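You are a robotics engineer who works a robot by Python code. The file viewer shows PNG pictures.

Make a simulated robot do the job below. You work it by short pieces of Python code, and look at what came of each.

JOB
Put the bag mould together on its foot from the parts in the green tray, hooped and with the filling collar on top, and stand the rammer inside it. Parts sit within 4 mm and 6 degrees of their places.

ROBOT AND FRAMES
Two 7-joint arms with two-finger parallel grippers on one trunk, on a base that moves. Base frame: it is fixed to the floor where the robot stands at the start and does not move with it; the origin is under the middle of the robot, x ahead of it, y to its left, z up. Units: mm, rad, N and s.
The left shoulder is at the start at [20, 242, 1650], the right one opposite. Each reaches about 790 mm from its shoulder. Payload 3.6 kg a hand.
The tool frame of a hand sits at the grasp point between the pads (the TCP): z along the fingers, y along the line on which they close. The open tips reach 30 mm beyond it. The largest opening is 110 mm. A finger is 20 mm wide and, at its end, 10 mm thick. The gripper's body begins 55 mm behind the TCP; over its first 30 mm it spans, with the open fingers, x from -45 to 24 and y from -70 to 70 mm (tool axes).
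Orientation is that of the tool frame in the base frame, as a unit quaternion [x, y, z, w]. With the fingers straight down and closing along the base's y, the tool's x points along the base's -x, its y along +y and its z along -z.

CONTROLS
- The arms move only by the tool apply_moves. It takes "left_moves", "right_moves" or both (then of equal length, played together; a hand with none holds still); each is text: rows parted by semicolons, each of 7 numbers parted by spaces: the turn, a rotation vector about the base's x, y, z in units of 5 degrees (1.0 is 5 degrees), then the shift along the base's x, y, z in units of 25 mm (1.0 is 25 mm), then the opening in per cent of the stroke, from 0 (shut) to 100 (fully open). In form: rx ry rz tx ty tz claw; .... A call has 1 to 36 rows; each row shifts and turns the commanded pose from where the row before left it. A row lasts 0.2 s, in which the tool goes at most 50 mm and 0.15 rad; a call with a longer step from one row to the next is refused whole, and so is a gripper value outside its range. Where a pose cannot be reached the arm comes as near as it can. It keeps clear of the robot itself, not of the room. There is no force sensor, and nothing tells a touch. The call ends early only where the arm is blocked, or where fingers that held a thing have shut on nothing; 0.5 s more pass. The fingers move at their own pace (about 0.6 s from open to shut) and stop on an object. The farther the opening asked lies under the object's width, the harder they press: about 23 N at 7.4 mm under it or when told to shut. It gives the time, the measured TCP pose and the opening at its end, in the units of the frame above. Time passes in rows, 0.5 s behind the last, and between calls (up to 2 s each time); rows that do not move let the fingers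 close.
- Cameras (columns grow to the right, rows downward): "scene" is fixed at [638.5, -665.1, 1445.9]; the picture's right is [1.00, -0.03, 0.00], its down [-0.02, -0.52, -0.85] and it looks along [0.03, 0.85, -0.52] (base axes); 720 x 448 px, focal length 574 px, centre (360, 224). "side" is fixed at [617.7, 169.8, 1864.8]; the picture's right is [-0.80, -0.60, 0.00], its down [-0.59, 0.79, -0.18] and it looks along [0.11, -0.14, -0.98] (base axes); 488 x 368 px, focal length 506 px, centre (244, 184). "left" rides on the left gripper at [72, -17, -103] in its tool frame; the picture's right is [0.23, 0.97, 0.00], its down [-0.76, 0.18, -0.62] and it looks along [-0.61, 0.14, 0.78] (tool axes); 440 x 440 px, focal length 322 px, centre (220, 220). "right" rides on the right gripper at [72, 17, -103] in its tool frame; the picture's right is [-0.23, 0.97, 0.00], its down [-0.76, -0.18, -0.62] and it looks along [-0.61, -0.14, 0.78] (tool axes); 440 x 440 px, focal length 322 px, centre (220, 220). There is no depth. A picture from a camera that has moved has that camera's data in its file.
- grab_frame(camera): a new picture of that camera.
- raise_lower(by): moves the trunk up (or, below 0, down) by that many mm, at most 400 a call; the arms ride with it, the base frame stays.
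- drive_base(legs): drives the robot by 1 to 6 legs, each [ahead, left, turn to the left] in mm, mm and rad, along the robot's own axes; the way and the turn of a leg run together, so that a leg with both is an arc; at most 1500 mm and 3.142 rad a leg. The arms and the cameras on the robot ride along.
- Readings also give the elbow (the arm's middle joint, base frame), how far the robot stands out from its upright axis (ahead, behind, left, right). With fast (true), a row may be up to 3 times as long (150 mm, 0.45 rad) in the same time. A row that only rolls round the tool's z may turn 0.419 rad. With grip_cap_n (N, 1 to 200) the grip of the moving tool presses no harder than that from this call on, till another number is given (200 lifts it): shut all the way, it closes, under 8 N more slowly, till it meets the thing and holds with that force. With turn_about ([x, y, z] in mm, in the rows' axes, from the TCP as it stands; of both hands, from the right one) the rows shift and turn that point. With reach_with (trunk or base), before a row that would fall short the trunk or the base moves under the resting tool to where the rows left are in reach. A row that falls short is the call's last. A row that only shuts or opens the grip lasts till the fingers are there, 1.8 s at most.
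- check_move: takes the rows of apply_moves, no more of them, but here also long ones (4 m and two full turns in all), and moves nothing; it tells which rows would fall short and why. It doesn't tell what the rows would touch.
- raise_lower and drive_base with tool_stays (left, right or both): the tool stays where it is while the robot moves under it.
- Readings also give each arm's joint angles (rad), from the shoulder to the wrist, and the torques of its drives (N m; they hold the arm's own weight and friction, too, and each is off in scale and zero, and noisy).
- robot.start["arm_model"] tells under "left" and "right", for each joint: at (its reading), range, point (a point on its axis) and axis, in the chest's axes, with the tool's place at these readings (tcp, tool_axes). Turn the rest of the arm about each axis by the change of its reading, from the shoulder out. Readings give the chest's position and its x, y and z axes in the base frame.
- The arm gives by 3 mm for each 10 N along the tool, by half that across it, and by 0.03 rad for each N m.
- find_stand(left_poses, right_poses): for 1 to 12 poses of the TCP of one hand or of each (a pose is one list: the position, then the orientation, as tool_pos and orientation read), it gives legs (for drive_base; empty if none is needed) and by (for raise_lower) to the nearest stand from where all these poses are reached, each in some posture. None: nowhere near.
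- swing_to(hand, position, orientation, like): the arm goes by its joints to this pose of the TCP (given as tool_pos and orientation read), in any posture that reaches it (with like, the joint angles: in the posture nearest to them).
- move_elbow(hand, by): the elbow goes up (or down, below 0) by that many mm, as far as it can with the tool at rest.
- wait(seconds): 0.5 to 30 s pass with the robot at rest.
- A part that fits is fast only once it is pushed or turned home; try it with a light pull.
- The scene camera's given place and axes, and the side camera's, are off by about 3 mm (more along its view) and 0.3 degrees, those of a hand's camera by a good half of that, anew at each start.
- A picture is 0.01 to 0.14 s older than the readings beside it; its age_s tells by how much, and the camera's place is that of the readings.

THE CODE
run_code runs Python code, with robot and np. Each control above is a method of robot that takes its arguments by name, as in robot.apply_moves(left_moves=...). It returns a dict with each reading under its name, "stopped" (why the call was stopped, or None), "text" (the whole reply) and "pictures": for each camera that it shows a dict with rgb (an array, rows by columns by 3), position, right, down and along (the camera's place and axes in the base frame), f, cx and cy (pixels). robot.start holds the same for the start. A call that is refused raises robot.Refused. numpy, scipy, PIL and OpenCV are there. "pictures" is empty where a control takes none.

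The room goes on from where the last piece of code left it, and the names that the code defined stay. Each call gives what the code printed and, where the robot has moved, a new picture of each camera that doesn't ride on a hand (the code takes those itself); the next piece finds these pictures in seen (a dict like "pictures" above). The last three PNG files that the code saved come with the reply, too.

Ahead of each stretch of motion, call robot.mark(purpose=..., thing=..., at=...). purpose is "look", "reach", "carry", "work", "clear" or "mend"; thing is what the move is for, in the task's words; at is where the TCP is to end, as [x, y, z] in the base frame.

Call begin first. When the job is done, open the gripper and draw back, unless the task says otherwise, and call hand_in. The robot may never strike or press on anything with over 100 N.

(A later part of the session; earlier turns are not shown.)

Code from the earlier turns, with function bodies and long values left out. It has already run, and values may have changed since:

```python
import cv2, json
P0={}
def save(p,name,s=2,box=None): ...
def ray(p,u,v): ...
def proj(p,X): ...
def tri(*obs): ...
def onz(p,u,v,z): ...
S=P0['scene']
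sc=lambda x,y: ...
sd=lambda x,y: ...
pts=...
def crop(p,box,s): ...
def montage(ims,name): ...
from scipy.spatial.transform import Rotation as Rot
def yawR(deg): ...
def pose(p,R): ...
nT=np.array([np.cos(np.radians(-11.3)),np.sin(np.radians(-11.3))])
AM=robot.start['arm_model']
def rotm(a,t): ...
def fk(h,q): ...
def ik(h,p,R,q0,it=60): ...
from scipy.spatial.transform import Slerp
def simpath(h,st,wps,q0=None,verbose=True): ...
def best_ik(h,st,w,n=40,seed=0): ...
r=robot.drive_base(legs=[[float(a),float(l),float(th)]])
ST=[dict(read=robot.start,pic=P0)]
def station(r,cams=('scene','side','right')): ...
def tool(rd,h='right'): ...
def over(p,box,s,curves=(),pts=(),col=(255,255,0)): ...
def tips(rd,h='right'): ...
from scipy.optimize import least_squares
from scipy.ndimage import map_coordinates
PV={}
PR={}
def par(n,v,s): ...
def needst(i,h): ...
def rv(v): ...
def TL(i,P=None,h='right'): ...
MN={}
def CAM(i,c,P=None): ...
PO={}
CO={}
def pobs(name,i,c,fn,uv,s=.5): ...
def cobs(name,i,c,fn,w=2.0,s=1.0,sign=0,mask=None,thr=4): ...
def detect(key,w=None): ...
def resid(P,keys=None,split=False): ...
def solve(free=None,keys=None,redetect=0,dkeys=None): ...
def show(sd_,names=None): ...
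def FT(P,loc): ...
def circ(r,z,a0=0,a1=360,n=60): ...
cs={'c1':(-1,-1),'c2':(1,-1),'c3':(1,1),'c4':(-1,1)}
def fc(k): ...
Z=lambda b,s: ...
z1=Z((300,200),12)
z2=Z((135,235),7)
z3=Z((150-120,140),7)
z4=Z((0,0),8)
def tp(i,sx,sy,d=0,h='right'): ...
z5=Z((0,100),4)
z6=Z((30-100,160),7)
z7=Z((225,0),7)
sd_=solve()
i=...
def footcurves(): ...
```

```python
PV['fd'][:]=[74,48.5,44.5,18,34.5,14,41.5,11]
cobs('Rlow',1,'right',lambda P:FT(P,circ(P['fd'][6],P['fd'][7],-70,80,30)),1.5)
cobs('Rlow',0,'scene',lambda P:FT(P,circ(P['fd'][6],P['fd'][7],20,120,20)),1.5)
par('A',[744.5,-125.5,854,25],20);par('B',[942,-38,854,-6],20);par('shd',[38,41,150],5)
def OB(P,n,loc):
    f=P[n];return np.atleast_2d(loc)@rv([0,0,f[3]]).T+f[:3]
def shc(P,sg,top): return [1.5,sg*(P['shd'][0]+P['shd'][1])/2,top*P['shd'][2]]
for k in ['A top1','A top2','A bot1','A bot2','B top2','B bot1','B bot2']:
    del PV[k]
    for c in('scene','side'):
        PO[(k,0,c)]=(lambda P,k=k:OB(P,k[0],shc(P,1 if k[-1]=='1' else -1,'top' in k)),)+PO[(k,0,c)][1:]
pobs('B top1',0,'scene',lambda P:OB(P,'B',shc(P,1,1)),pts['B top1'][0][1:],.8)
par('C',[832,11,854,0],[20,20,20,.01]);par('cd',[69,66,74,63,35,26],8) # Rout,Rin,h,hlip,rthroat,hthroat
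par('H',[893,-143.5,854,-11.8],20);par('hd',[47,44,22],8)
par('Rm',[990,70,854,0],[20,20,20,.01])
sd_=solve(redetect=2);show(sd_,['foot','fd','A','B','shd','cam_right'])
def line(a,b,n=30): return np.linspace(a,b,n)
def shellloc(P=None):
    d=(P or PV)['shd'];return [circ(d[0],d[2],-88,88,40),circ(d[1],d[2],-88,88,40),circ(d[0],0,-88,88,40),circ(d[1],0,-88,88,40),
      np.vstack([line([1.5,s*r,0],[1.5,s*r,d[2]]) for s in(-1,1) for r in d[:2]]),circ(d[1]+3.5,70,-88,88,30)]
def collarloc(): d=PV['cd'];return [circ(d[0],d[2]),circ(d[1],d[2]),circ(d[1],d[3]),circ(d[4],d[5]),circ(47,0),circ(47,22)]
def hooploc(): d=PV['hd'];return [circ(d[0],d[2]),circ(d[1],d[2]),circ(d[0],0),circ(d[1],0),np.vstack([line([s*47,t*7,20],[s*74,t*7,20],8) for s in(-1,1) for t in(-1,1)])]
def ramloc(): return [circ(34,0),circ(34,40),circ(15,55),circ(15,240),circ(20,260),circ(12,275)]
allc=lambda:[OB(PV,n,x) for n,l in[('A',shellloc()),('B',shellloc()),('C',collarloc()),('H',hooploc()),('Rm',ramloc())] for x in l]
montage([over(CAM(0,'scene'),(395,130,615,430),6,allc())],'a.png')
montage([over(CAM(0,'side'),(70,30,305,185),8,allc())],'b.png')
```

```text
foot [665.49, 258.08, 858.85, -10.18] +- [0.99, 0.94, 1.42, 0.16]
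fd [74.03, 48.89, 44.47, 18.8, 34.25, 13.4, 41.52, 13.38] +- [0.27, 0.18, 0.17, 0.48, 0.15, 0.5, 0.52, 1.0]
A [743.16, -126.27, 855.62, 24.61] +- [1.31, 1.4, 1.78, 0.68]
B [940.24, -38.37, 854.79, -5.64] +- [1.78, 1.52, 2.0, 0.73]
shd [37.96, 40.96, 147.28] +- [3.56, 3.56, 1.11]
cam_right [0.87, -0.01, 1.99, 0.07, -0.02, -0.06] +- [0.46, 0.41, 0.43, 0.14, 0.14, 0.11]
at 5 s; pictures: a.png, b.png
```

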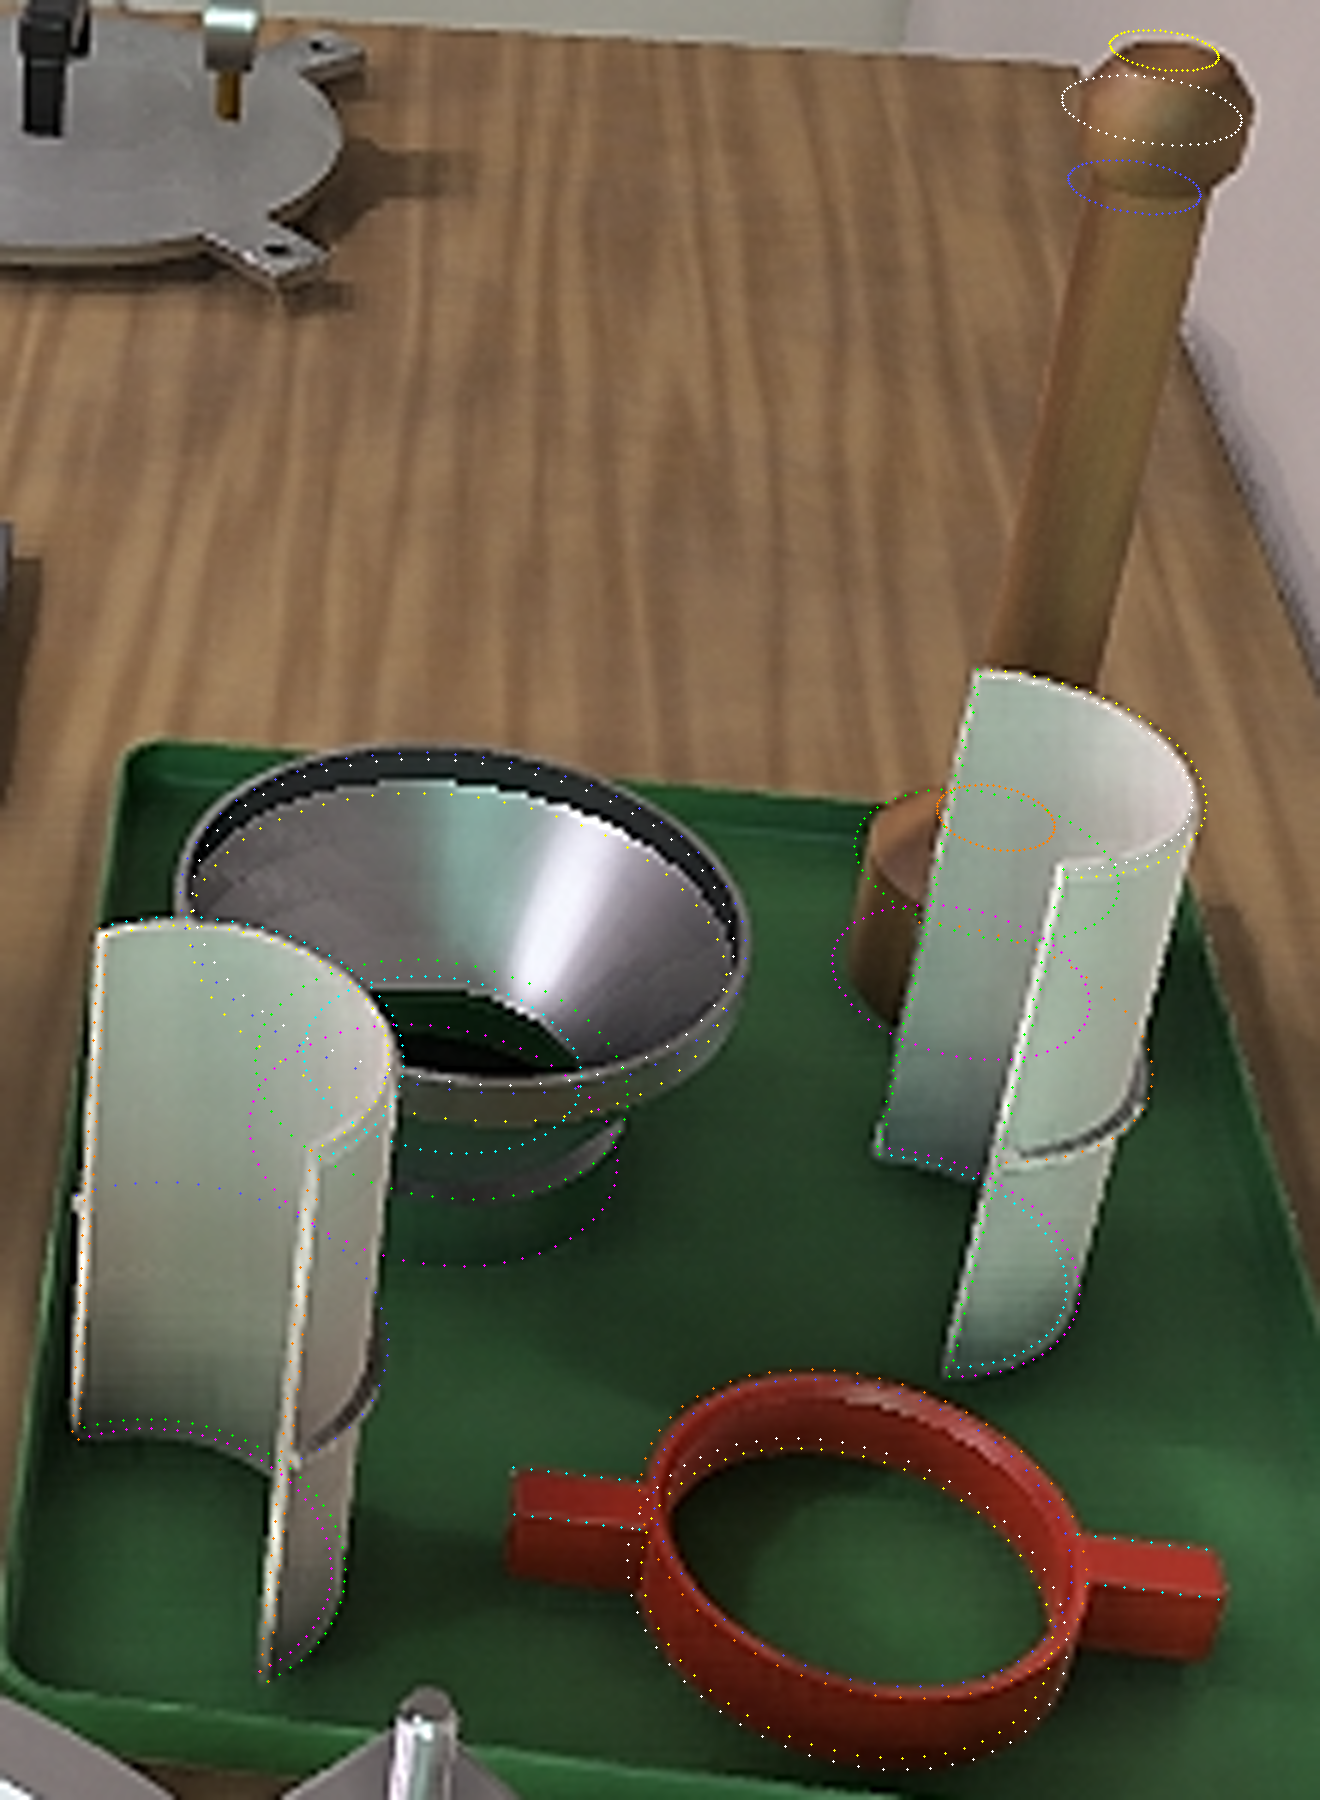

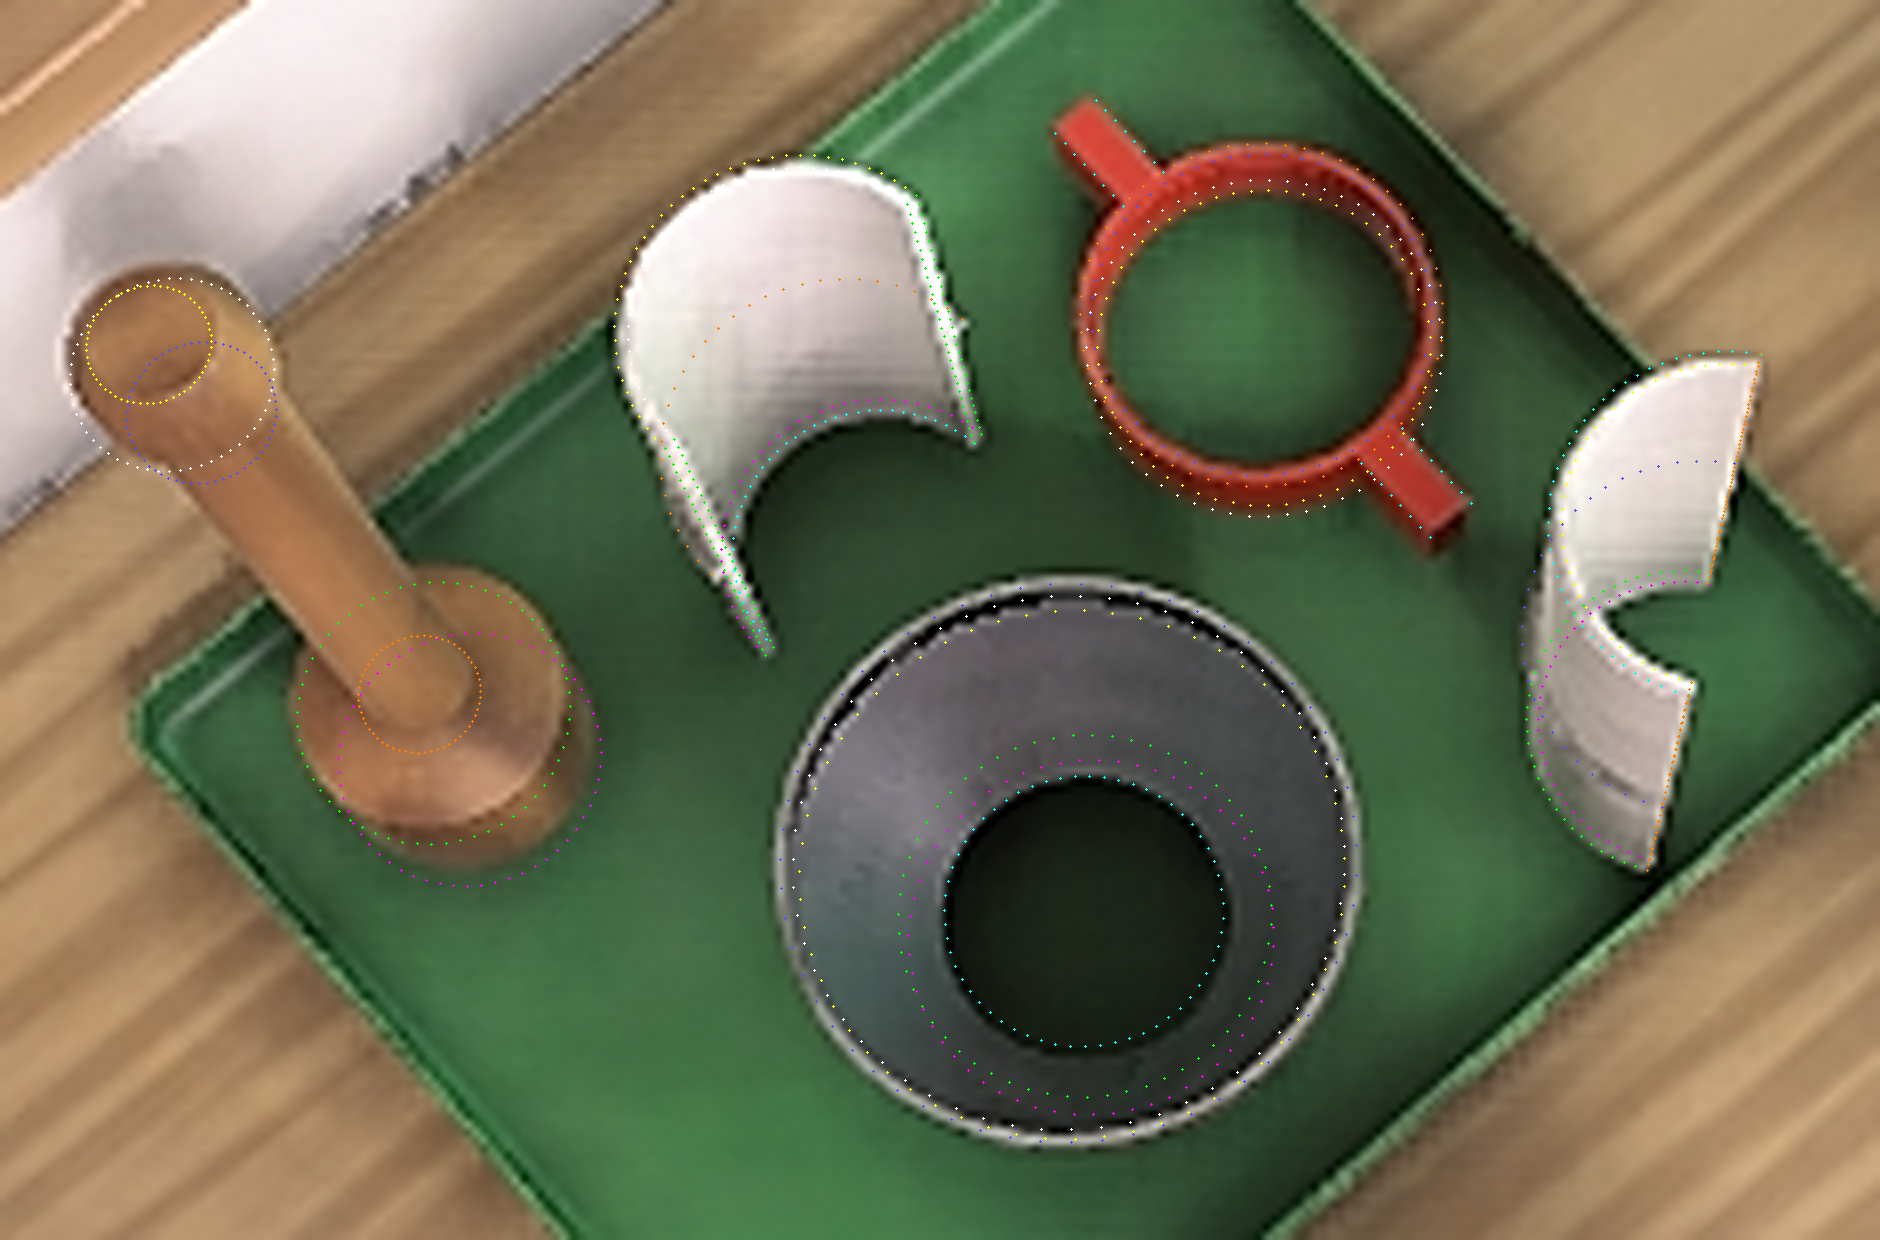

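```python
cS,cD=CAM(0,'scene'),CAM(0,'side')
print('wall',[round(onz(cD,u,v,850)[:2]@nT) for u,v in [(0,152),(60,104),(190,0)]],[round(onz(cS,u,v,850)[:2]@nT) for u,v in [(575,141),(660,362),(690,440)]])
print('B apex',OB(PV,'B',[39.5,0,0])[0,:2]@nT,'rammer',np.array([993,68])@nT)
tT=np.array([-nT[1],nT[0]])
def wl(d,z): return np.array([np.r_[nT*d+tT*t,z] for t in np.linspace(-300,1000,120)])
cv_=[wl(1075,850),wl(1075,1150),wl(1075,1200),wl(1050,1200),wl(1075,1250)]
montage([over(cS,(520,0,720,300),4,cv_),over(cD,(0,0,220,200),4,cv_)],'a.png')
```

```text
wall [1092, 1090, 1087] [1091, 1086, 1085]
B apex 968.8396199446773 rammer 960.4260181282955
at 5 s; pictures: a.png
```

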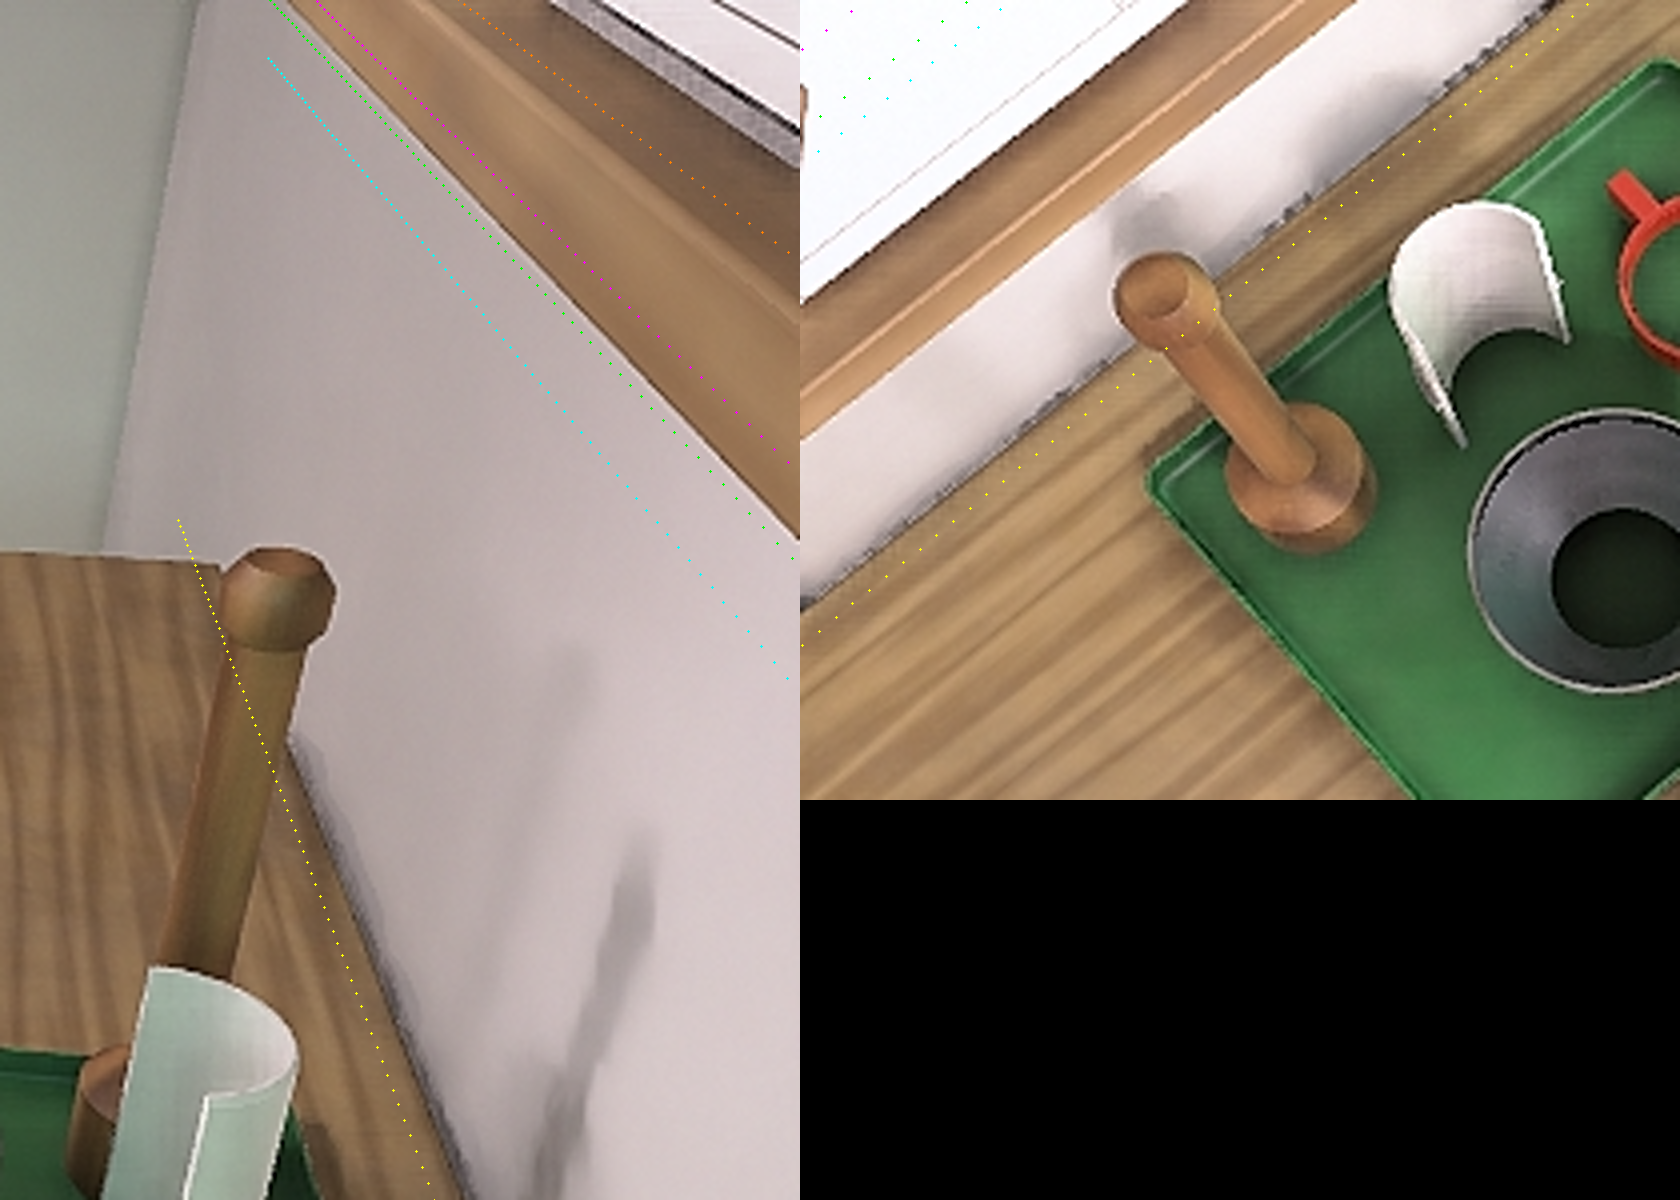

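```python
def lineX(a,b):
    A=[];bb=[]
    for c,u,v in(a,b):
        o,d=ray(c,u,v);o2=np.array([o[:2]@nT,o[2]]);d2=np.array([d[:2]@nT,d[2]]);n=np.array([-d2[1],d2[0]]);A.append(n);bb.append(n@o2)
    return np.linalg.solve(A,bb)
print('sill lower',lineX((cS,720,135),(cD,0,110)),'upper',lineX((cS,720,78),(cD,0,99)),'window',lineX((cS,720,42),(cD,0,76)))
from scipy.interpolate import PchipInterpolator
CMD={}
def setcmd(r): CMD['p']=np.array(r['right_tool_pos'],float);CMD['R']=Rot.from_quat(r['right_orientation'])
setcmd(ST[1]['read']);CMD['g']=100
def plan(wps,v=40,w=7.0,ease=True,round_=30):
    # wps: (pos,Rot,grip); polyline with rounded corners, eased at both ends
    Pp=[CMD['p']]+[np.array(x[0],float) for x in wps];Rs=[CMD['R']]+[x[1] for x in wps];G=[CMD['g']]+[x[2] for x in wps]
    T=[0]
    for k in range(len(wps)): T.append(T[-1]+max(np.linalg.norm(Pp[k+1]-Pp[k])/v,np.degrees((Rs[k+1]*Rs[k].inv()).magnitude())/w,1e-3))
    T=np.array(T);sl=Slerp(T,Rot.concatenate(Rs));Pp=np.array(Pp)
    n=int(np.ceil(T[-1]+(1.8 if ease else 0)));sp=np.ones(n)
    if ease and n>=4: sp[[0,-1]]=.35;sp[[1,-2]]=.75
    ts=np.clip(np.cumsum(sp)/sp.sum()*T[-1],0,T[-1]);out=[]
    for t in ts:
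        h=min(round_/v,t,T[-1]-t);tt=np.linspace(t-h,t+h,11)
        out.append((np.array([np.interp(tt,T,Pp[:,k]).mean() for k in range(3)]),sl(t),float(np.interp(t,T,G))))
    return out
def rows(seq):
    p,R=CMD['p'],CMD['R'];o=[]
    for q,Q,g in seq:
        o.append(' '.join('%.4f'%x for x in np.r_[(Q*R.inv()).as_rotvec(degrees=True)/5,(q-p)/25])+' %.1f'%g);p,R=q,Q
    return '; '.join(o)
def chk(seq): 
    t=robot.check_move(right_moves=rows(seq))['text'];print(len(seq),'rows:',t);return t.startswith('every row')
def brief(r):
    t,R=tool(r);e=(Rot.from_matrix(R)*CMD['R'].inv()).as_rotvec(degrees=True)
    print('stopped',r['stopped'],'tcp',t,'cmd',np.round(CMD['p'],1),'rot err',np.round(e,2),'open',r['right_opening'],'\n q',r['right_joint angles'],'tau',r['right_joint torques'],'elbow',r['right_elbow'],'chest',r['chest position'])
    for ln in r['text'].split('\n'):
        if not ln.startswith(('time_s','left_','right_','trunk','robot x','stands','chest')): print('  !',ln)
def go(seq,**kw):
    r=robot.apply_moves(right_moves=rows(seq),**kw)
    CMD['p'],CMD['R'],CMD['g']=seq[-1];brief(r);return r
apB=OB(PV,'B',[39,0,0])[0];print(apB)
seq=plan([([760,130,1275],yawR(73),70),([apB[0],apB[1],1295],yawR(84.3),35)],v=48,round_=120)
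chk(seq)
```

```text
sill lower [ 866.70878691 1358.73214999] upper [ 864.50695191 1378.35887379] window [ 883.50376827 1379.32005211]
[979.05107498 -42.20658882 854.78643396]
15 rows: every row is in reach
at 5 s; pictures: scene, side
```

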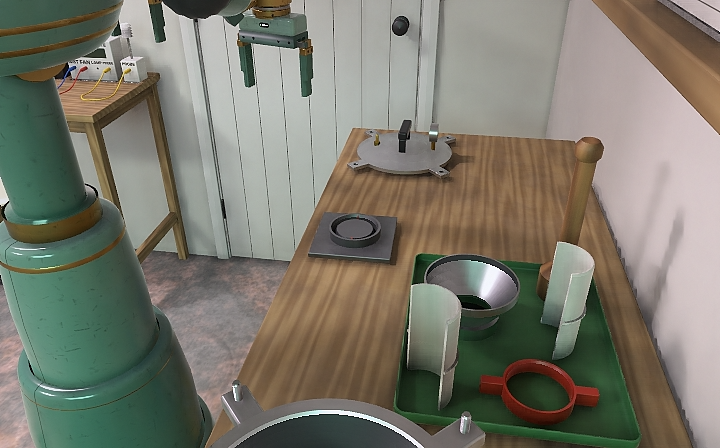

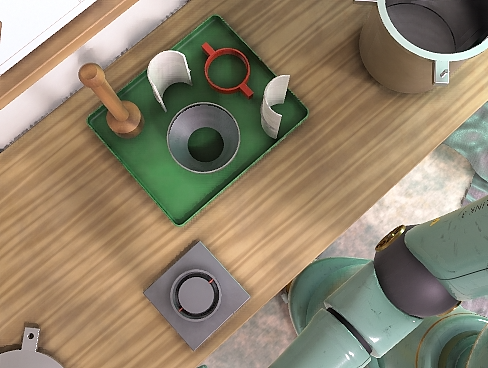

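```python
robot.mark(purpose="reach",thing="far half shell of the bag mould",at=[979,-42,977])
seq=plan([([720,90,1320],yawR(80),40)],v=48)
if chk(seq):
    r=go(seq)
    r=robot.raise_lower(by=-245);CMD['p']=CMD['p']+[0,0,-245];brief(r);print(r['left_tool_pos'])
    i=station(r)
    montage([over(CAM(i,'right'),(0,0,440,320),4,footcurves(),pts=tips(r))],'a.png')
```

```text
10 rows: every row is in reach
stopped None tcp [ 718.9   91.8 1321.3] cmd [ 720.   90. 1320.] rot err [-0.25 -0.06  0.02] open 44.2 
 q [-0.305, 0.798, 0.302, 2.192, 1.836, -2.443, 0.876] tau [3.58, 8.82, 3.75, 3.95, -0.01, -0.03, 0.01] elbow [630.7, -172.7, 1435.5] chest [225.7, 69.9, 1644.7]
  ! right joints allow a turn about the tool's z of: [2.269, -4.014]
stopped None tcp [ 719.    90.4 1076.7] cmd [ 720.   90. 1075.] rot err [-0.25 -0.06  0.02] open 44.2 
 q [-0.716, 1.33, 0.358, 2.224, 1.677, -1.651, 0.733] tau [4.48, 8.42, 4.76, 2.09, -0.02, 0.06, -0.05] elbow [708.8, -190.1, 1333.5] chest [230.2, 76.8, 1398.3]
[236.0, 541.3, 949.0]
at 11 s; pictures: scene, side, a.png
```

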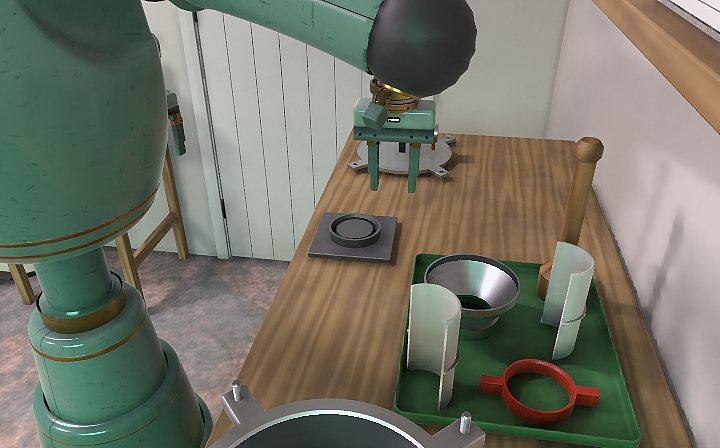

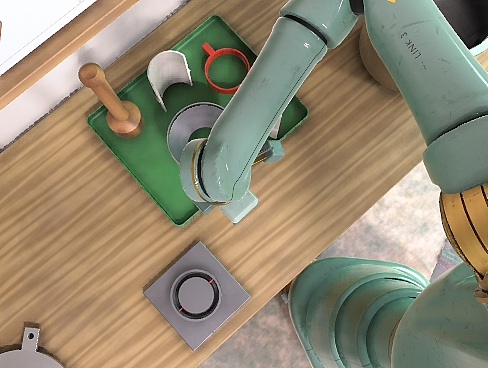

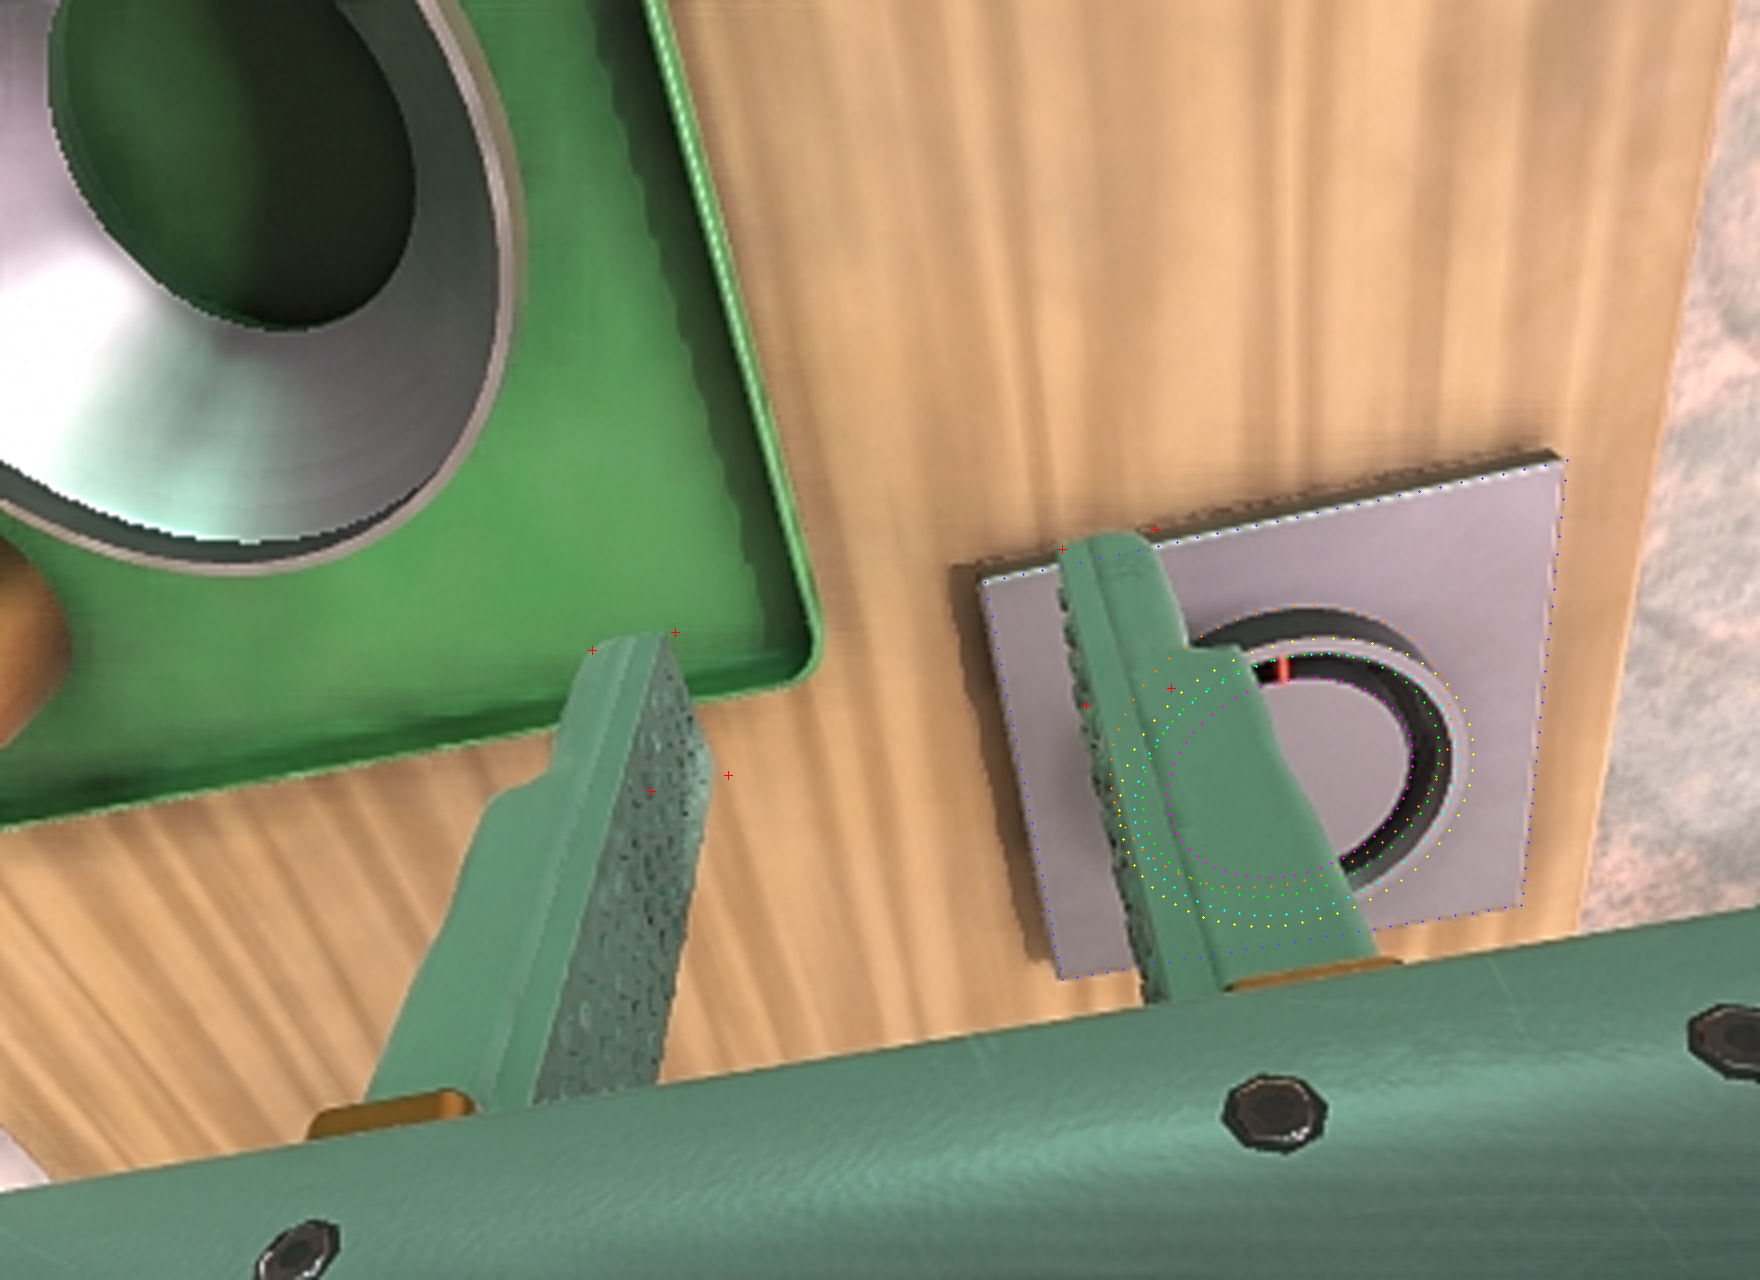

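```python
z8=Z((0,0),4)
for k,uv in dict(c1=z8(1561,461),c2=z8(981,583),c3=z8(1059,980),c4=z8(1520,905)).items():pobs(k,2,'right',fc(k),uv)
for (sx,sy),uv in {(1,-1):z8(666,631),(-1,-1):z8(715,772),(1,1):z8(1059,547)}.items(): pobs(f'tip{sx}{sy}',2,'right',tp(2,sx,sy),uv,.7)
mk=lambda uv:uv[:,0]>315+(uv[:,1]-165)*.45
cobs('Rin',2,'right',lambda P:FT(P,circ(P['fd'][2],P['fd'][3])),2,mask=mk);cobs('Rplug',2,'right',lambda P:FT(P,circ(P['fd'][4],P['fd'][5])),2,mask=mk)
PV['cd'][:]=[71,68.5,76,65,35.5,22];PV['C'][:3]=[832,11.5,855]
PR['C'][0][2]=855;PR['C'][1][2]=.01;PR['H'][0][2]=855;PR['H'][1][2]=.01
cobs('Cout',0,'side',lambda P:OB(P,'C',circ(P['cd'][0],P['cd'][2])),1.5)
cobs('Cout',0,'scene',lambda P:OB(P,'C',circ(P['cd'][0],P['cd'][2],-10,160,40)),1.5)
cobs('Cout',2,'right',lambda P:OB(P,'C',circ(P['cd'][0],P['cd'][2],20,100,25)),2)
cobs('Cin',2,'right',lambda P:OB(P,'C',circ(P['cd'][1],P['cd'][2],20,200,50)),2)
cobs('Clip',2,'right',lambda P:OB(P,'C',circ(P['cd'][1],P['cd'][3],20,90,25)),2)
cobs('Clip',0,'scene',lambda P:OB(P,'C',circ(P['cd'][1],P['cd'][3],20,130,25)),2)
cobs('Cthr',2,'right',lambda P:OB(P,'C',circ(P['cd'][4],P['cd'][5])),3)
cobs('Cthr',0,'side',lambda P:OB(P,'C',circ(P['cd'][4],P['cd'][5])),2)
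cobs('Cthr',0,'scene',lambda P:OB(P,'C',circ(P['cd'][4],P['cd'][5],10,90,15)),2)
sd_=solve(redetect=2);show(sd_,['foot','fd','A','B','shd','C','cd','cam_right','cam_scene','n_right1','n_right2'])
montage([over(CAM(2,'right'),(0,0,160,160),6,[OB(PV,'C',x) for x in collarloc()]),over(CAM(2,'scene'),(340,80,450,205),7,pts=tips(ST[2]['read']))],'a.png')
def chest(r): return np.array(r['chest position']),np.array(r['chest axes']).T
def predict(r,seq,gain=0.0,pr=True,every=3):
    c,Rc=chest(r);q=np.array(r['right_joint angles']);rg=np.array(AM['right']['range']);mid=rg.mean(1);hw=(rg[:,1]-rg[:,0])/2
    for j,(p,R,g) in enumerate(seq):
        for _ in range(2):
            q=q-gain*(q-mid)/hw**2
            q,e,Ps=ik('right',Rc.T@(p-c),Rc.T@R.as_matrix(),q)
        El=Rc@Ps[3]+c;Wr=Rc@Ps[5]+c;X=np.linspace(El,Wr,30);d=X[:,:2]@nT
        cl=np.hypot(np.clip(865-d,0,None),np.clip(1359-X[:,2],0,None)).min()
        if pr and (j%every==0 or j==len(seq)-1): print(j,np.round(q,2),'e',round(e,3),'elbow',np.round(El),'shelf',round(cl))
    return q
apB=OB(PV,'B',[39,0,0])[0]
seq=plan([([900,-35,1055],yawR(84.3),35),([apB[0],apB[1],1045],yawR(84.3),35)],v=42,round_=50)
for gn in(0,.3): predict(r,seq,gn)
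chk(seq)
```

```text
foot [666.19, 258.9, 858.1, -10.1] +- [0.67, 0.74, 1.0, 0.13]
fd [74.18, 48.98, 44.55, 18.66, 34.31, 13.34, 41.55, 13.38] +- [0.21, 0.16, 0.14, 0.39, 0.13, 0.41, 0.52, 0.97]
A [744.56, -125.56, 854.87, 24.74] +- [0.95, 1.05, 1.48, 0.68]
B [941.98, -37.19, 854.19, -5.58] +- [1.29, 1.18, 1.67, 0.72]
shd [38.0, 41.0, 147.79] +- [3.56, 3.56, 1.05]
C [833.3, 12.48, 855.0, -0.0] +- [0.89, 0.75, 0.01, 0.01]
cd [70.05, 67.37, 74.19, 64.08, 36.64, 18.58] +- [0.36, 0.32, 1.04, 1.06, 0.18, 1.18]
cam_right [1.36, -0.18, 2.36, -0.03, -0.05, -0.05] +- [0.34, 0.33, 0.39, 0.11, 0.11, 0.09]
cam_scene [3.63, -4.01, -2.0, -0.06, 0.12, 0.27] +- [1.84, 1.57, 1.97, 0.1, 0.1, 0.11]
n_right1 [-0.3, -0.05, 0.11, -0.01, 0.0, 0.0] +- [0.56, 0.61, 0.59, 0.06, 0.06, 0.06]
n_right2 [-0.34, -0.23, 0.11, 0.01, 0.01, -0.02] +- [0.58, 0.57, 0.59, 0.06, 0.06, 0.06]
0 [-0.74  1.28  0.42  2.19  1.69 -1.68  0.66] e 0.0 elbow [ 699. -200. 1322.] shelf 146
3 [-0.76  1.11  0.62  1.87  1.75 -1.76  0.19] e 0.0 elbow [ 669. -223. 1295.] shelf 121
6 [-0.51  1.21  0.46  1.32  1.8  -1.67 -0.3 ] e 0.0 elbow [ 697. -190. 1300.] shelf 97
8 [-0.08  1.26  0.06  1.    1.82 -1.63 -0.49] e 0.0 elbow [ 721. -150. 1301.] shelf 91
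0 [-0.7   1.25  0.4   2.19  1.7  -1.72  0.66] e 0.0 elbow [ 695. -201. 1314.] shelf 151
3 [-0.67  1.05  0.6   1.87  1.74 -1.87  0.21] e 0.0 elbow [ 661. -220. 1274.] shelf 121
6 [-0.36  1.08  0.5   1.32  1.7  -1.86 -0.26] e 0.0 elbow [ 686. -182. 1264.] shelf 111
8 [-0.02  1.12  0.28  1.    1.64 -1.82 -0.46] e 0.0 elbow [ 711. -140. 1268.] shelf 109
9 rows: every row is in reach
at 11 s; pictures: scene, side, a.png
```

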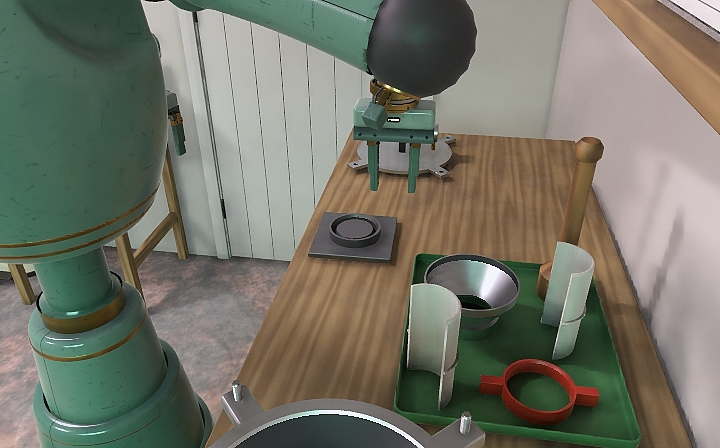

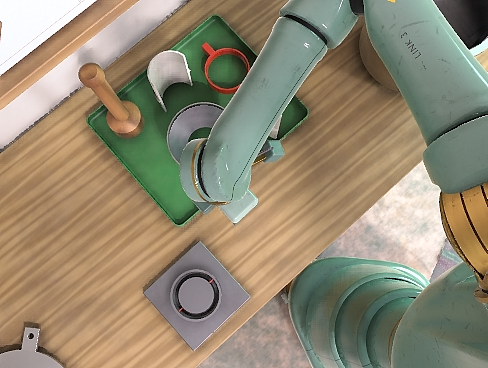

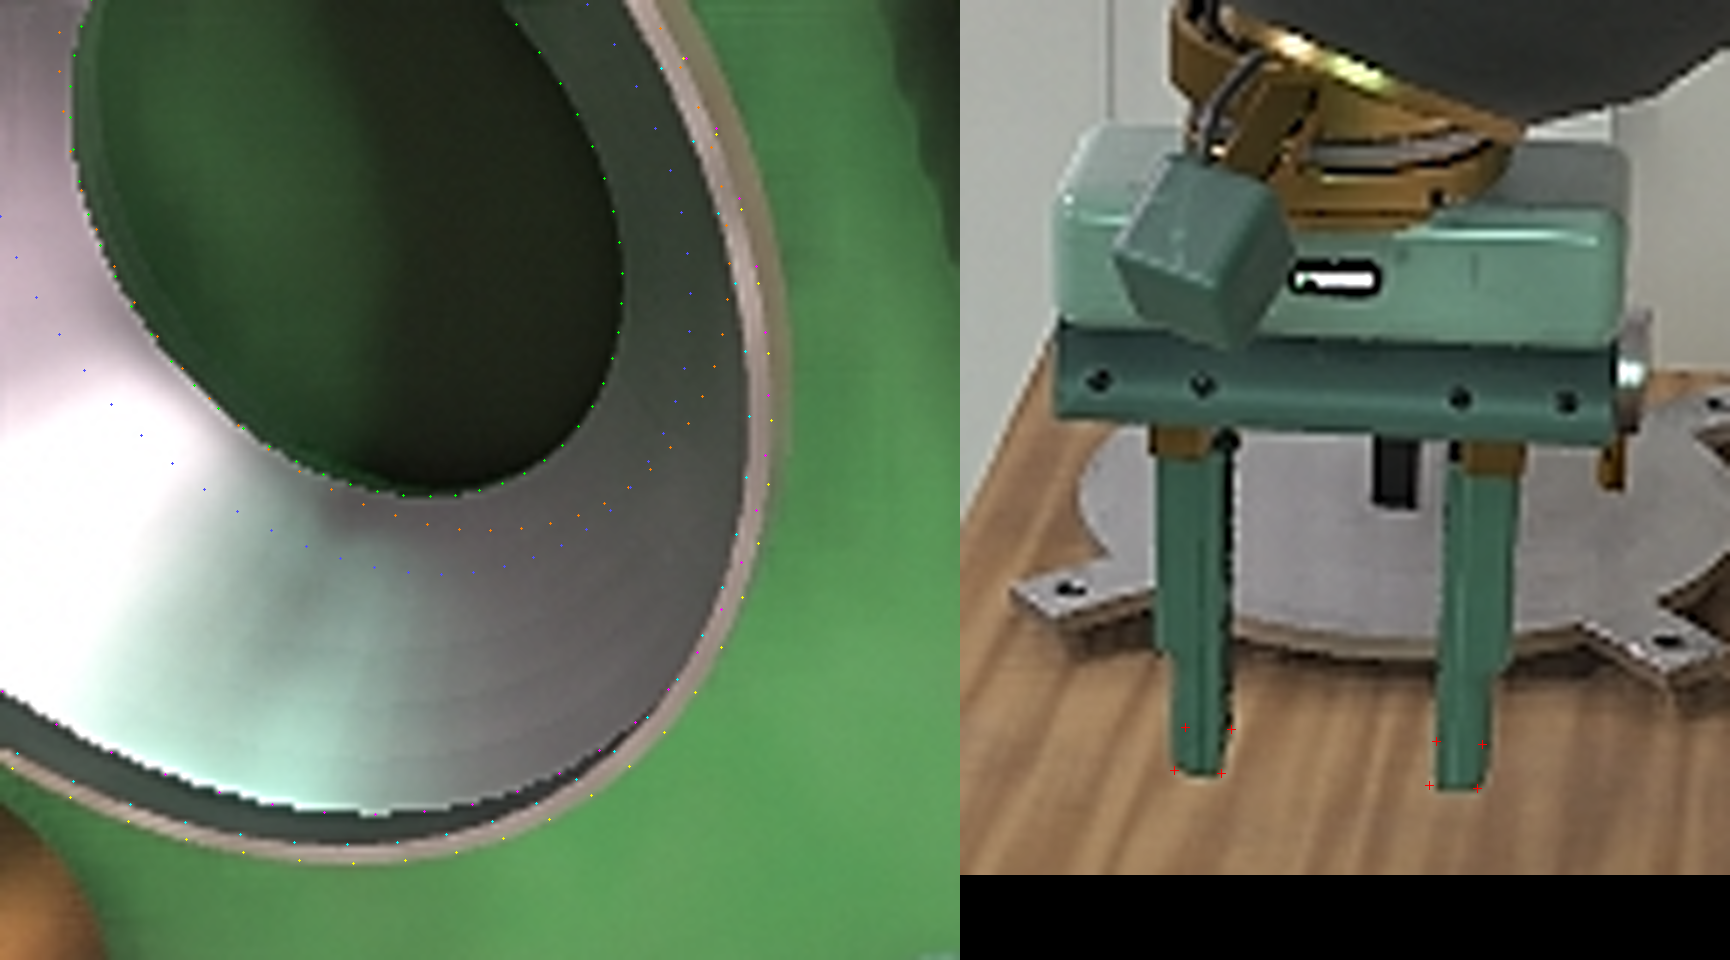

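```python
z9=Z((340-960/7,80),7)
pobs('tA',2,'scene',tp(2,1,1,5),z9(1198,776),.8);pobs('tB',2,'scene',tp(2,1,-1,5),z9(1460,791),.8)
robot.mark(purpose="reach",thing="far half shell of the bag mould",at=[981,-41,977])
r=go(seq);i=station(r)
cv_=[OB(PV,'B',x) for x in shellloc()]
montage([over(CAM(i,'right'),(0,0,440,320),4,cv_)],'a.png')
```

```text
stopped None tcp [ 980.8  -39.2 1044.8] cmd [ 980.8  -41.  1045. ] rot err [-0.08 -0.08 -0.3 ] open 37.8 
 q [-0.072, 1.243, 0.077, 1.005, 1.798, -1.646, -0.473] tau [5.8, 16.51, 4.79, 1.25, 0.07, -0.08, -0.01] elbow [718.2, -148.5, 1296.9] chest [230.3, 77.0, 1398.5]
  ! right joints allow a turn about the tool's z of: [3.491, -2.443]
at 14 s; pictures: scene, side, a.png
```

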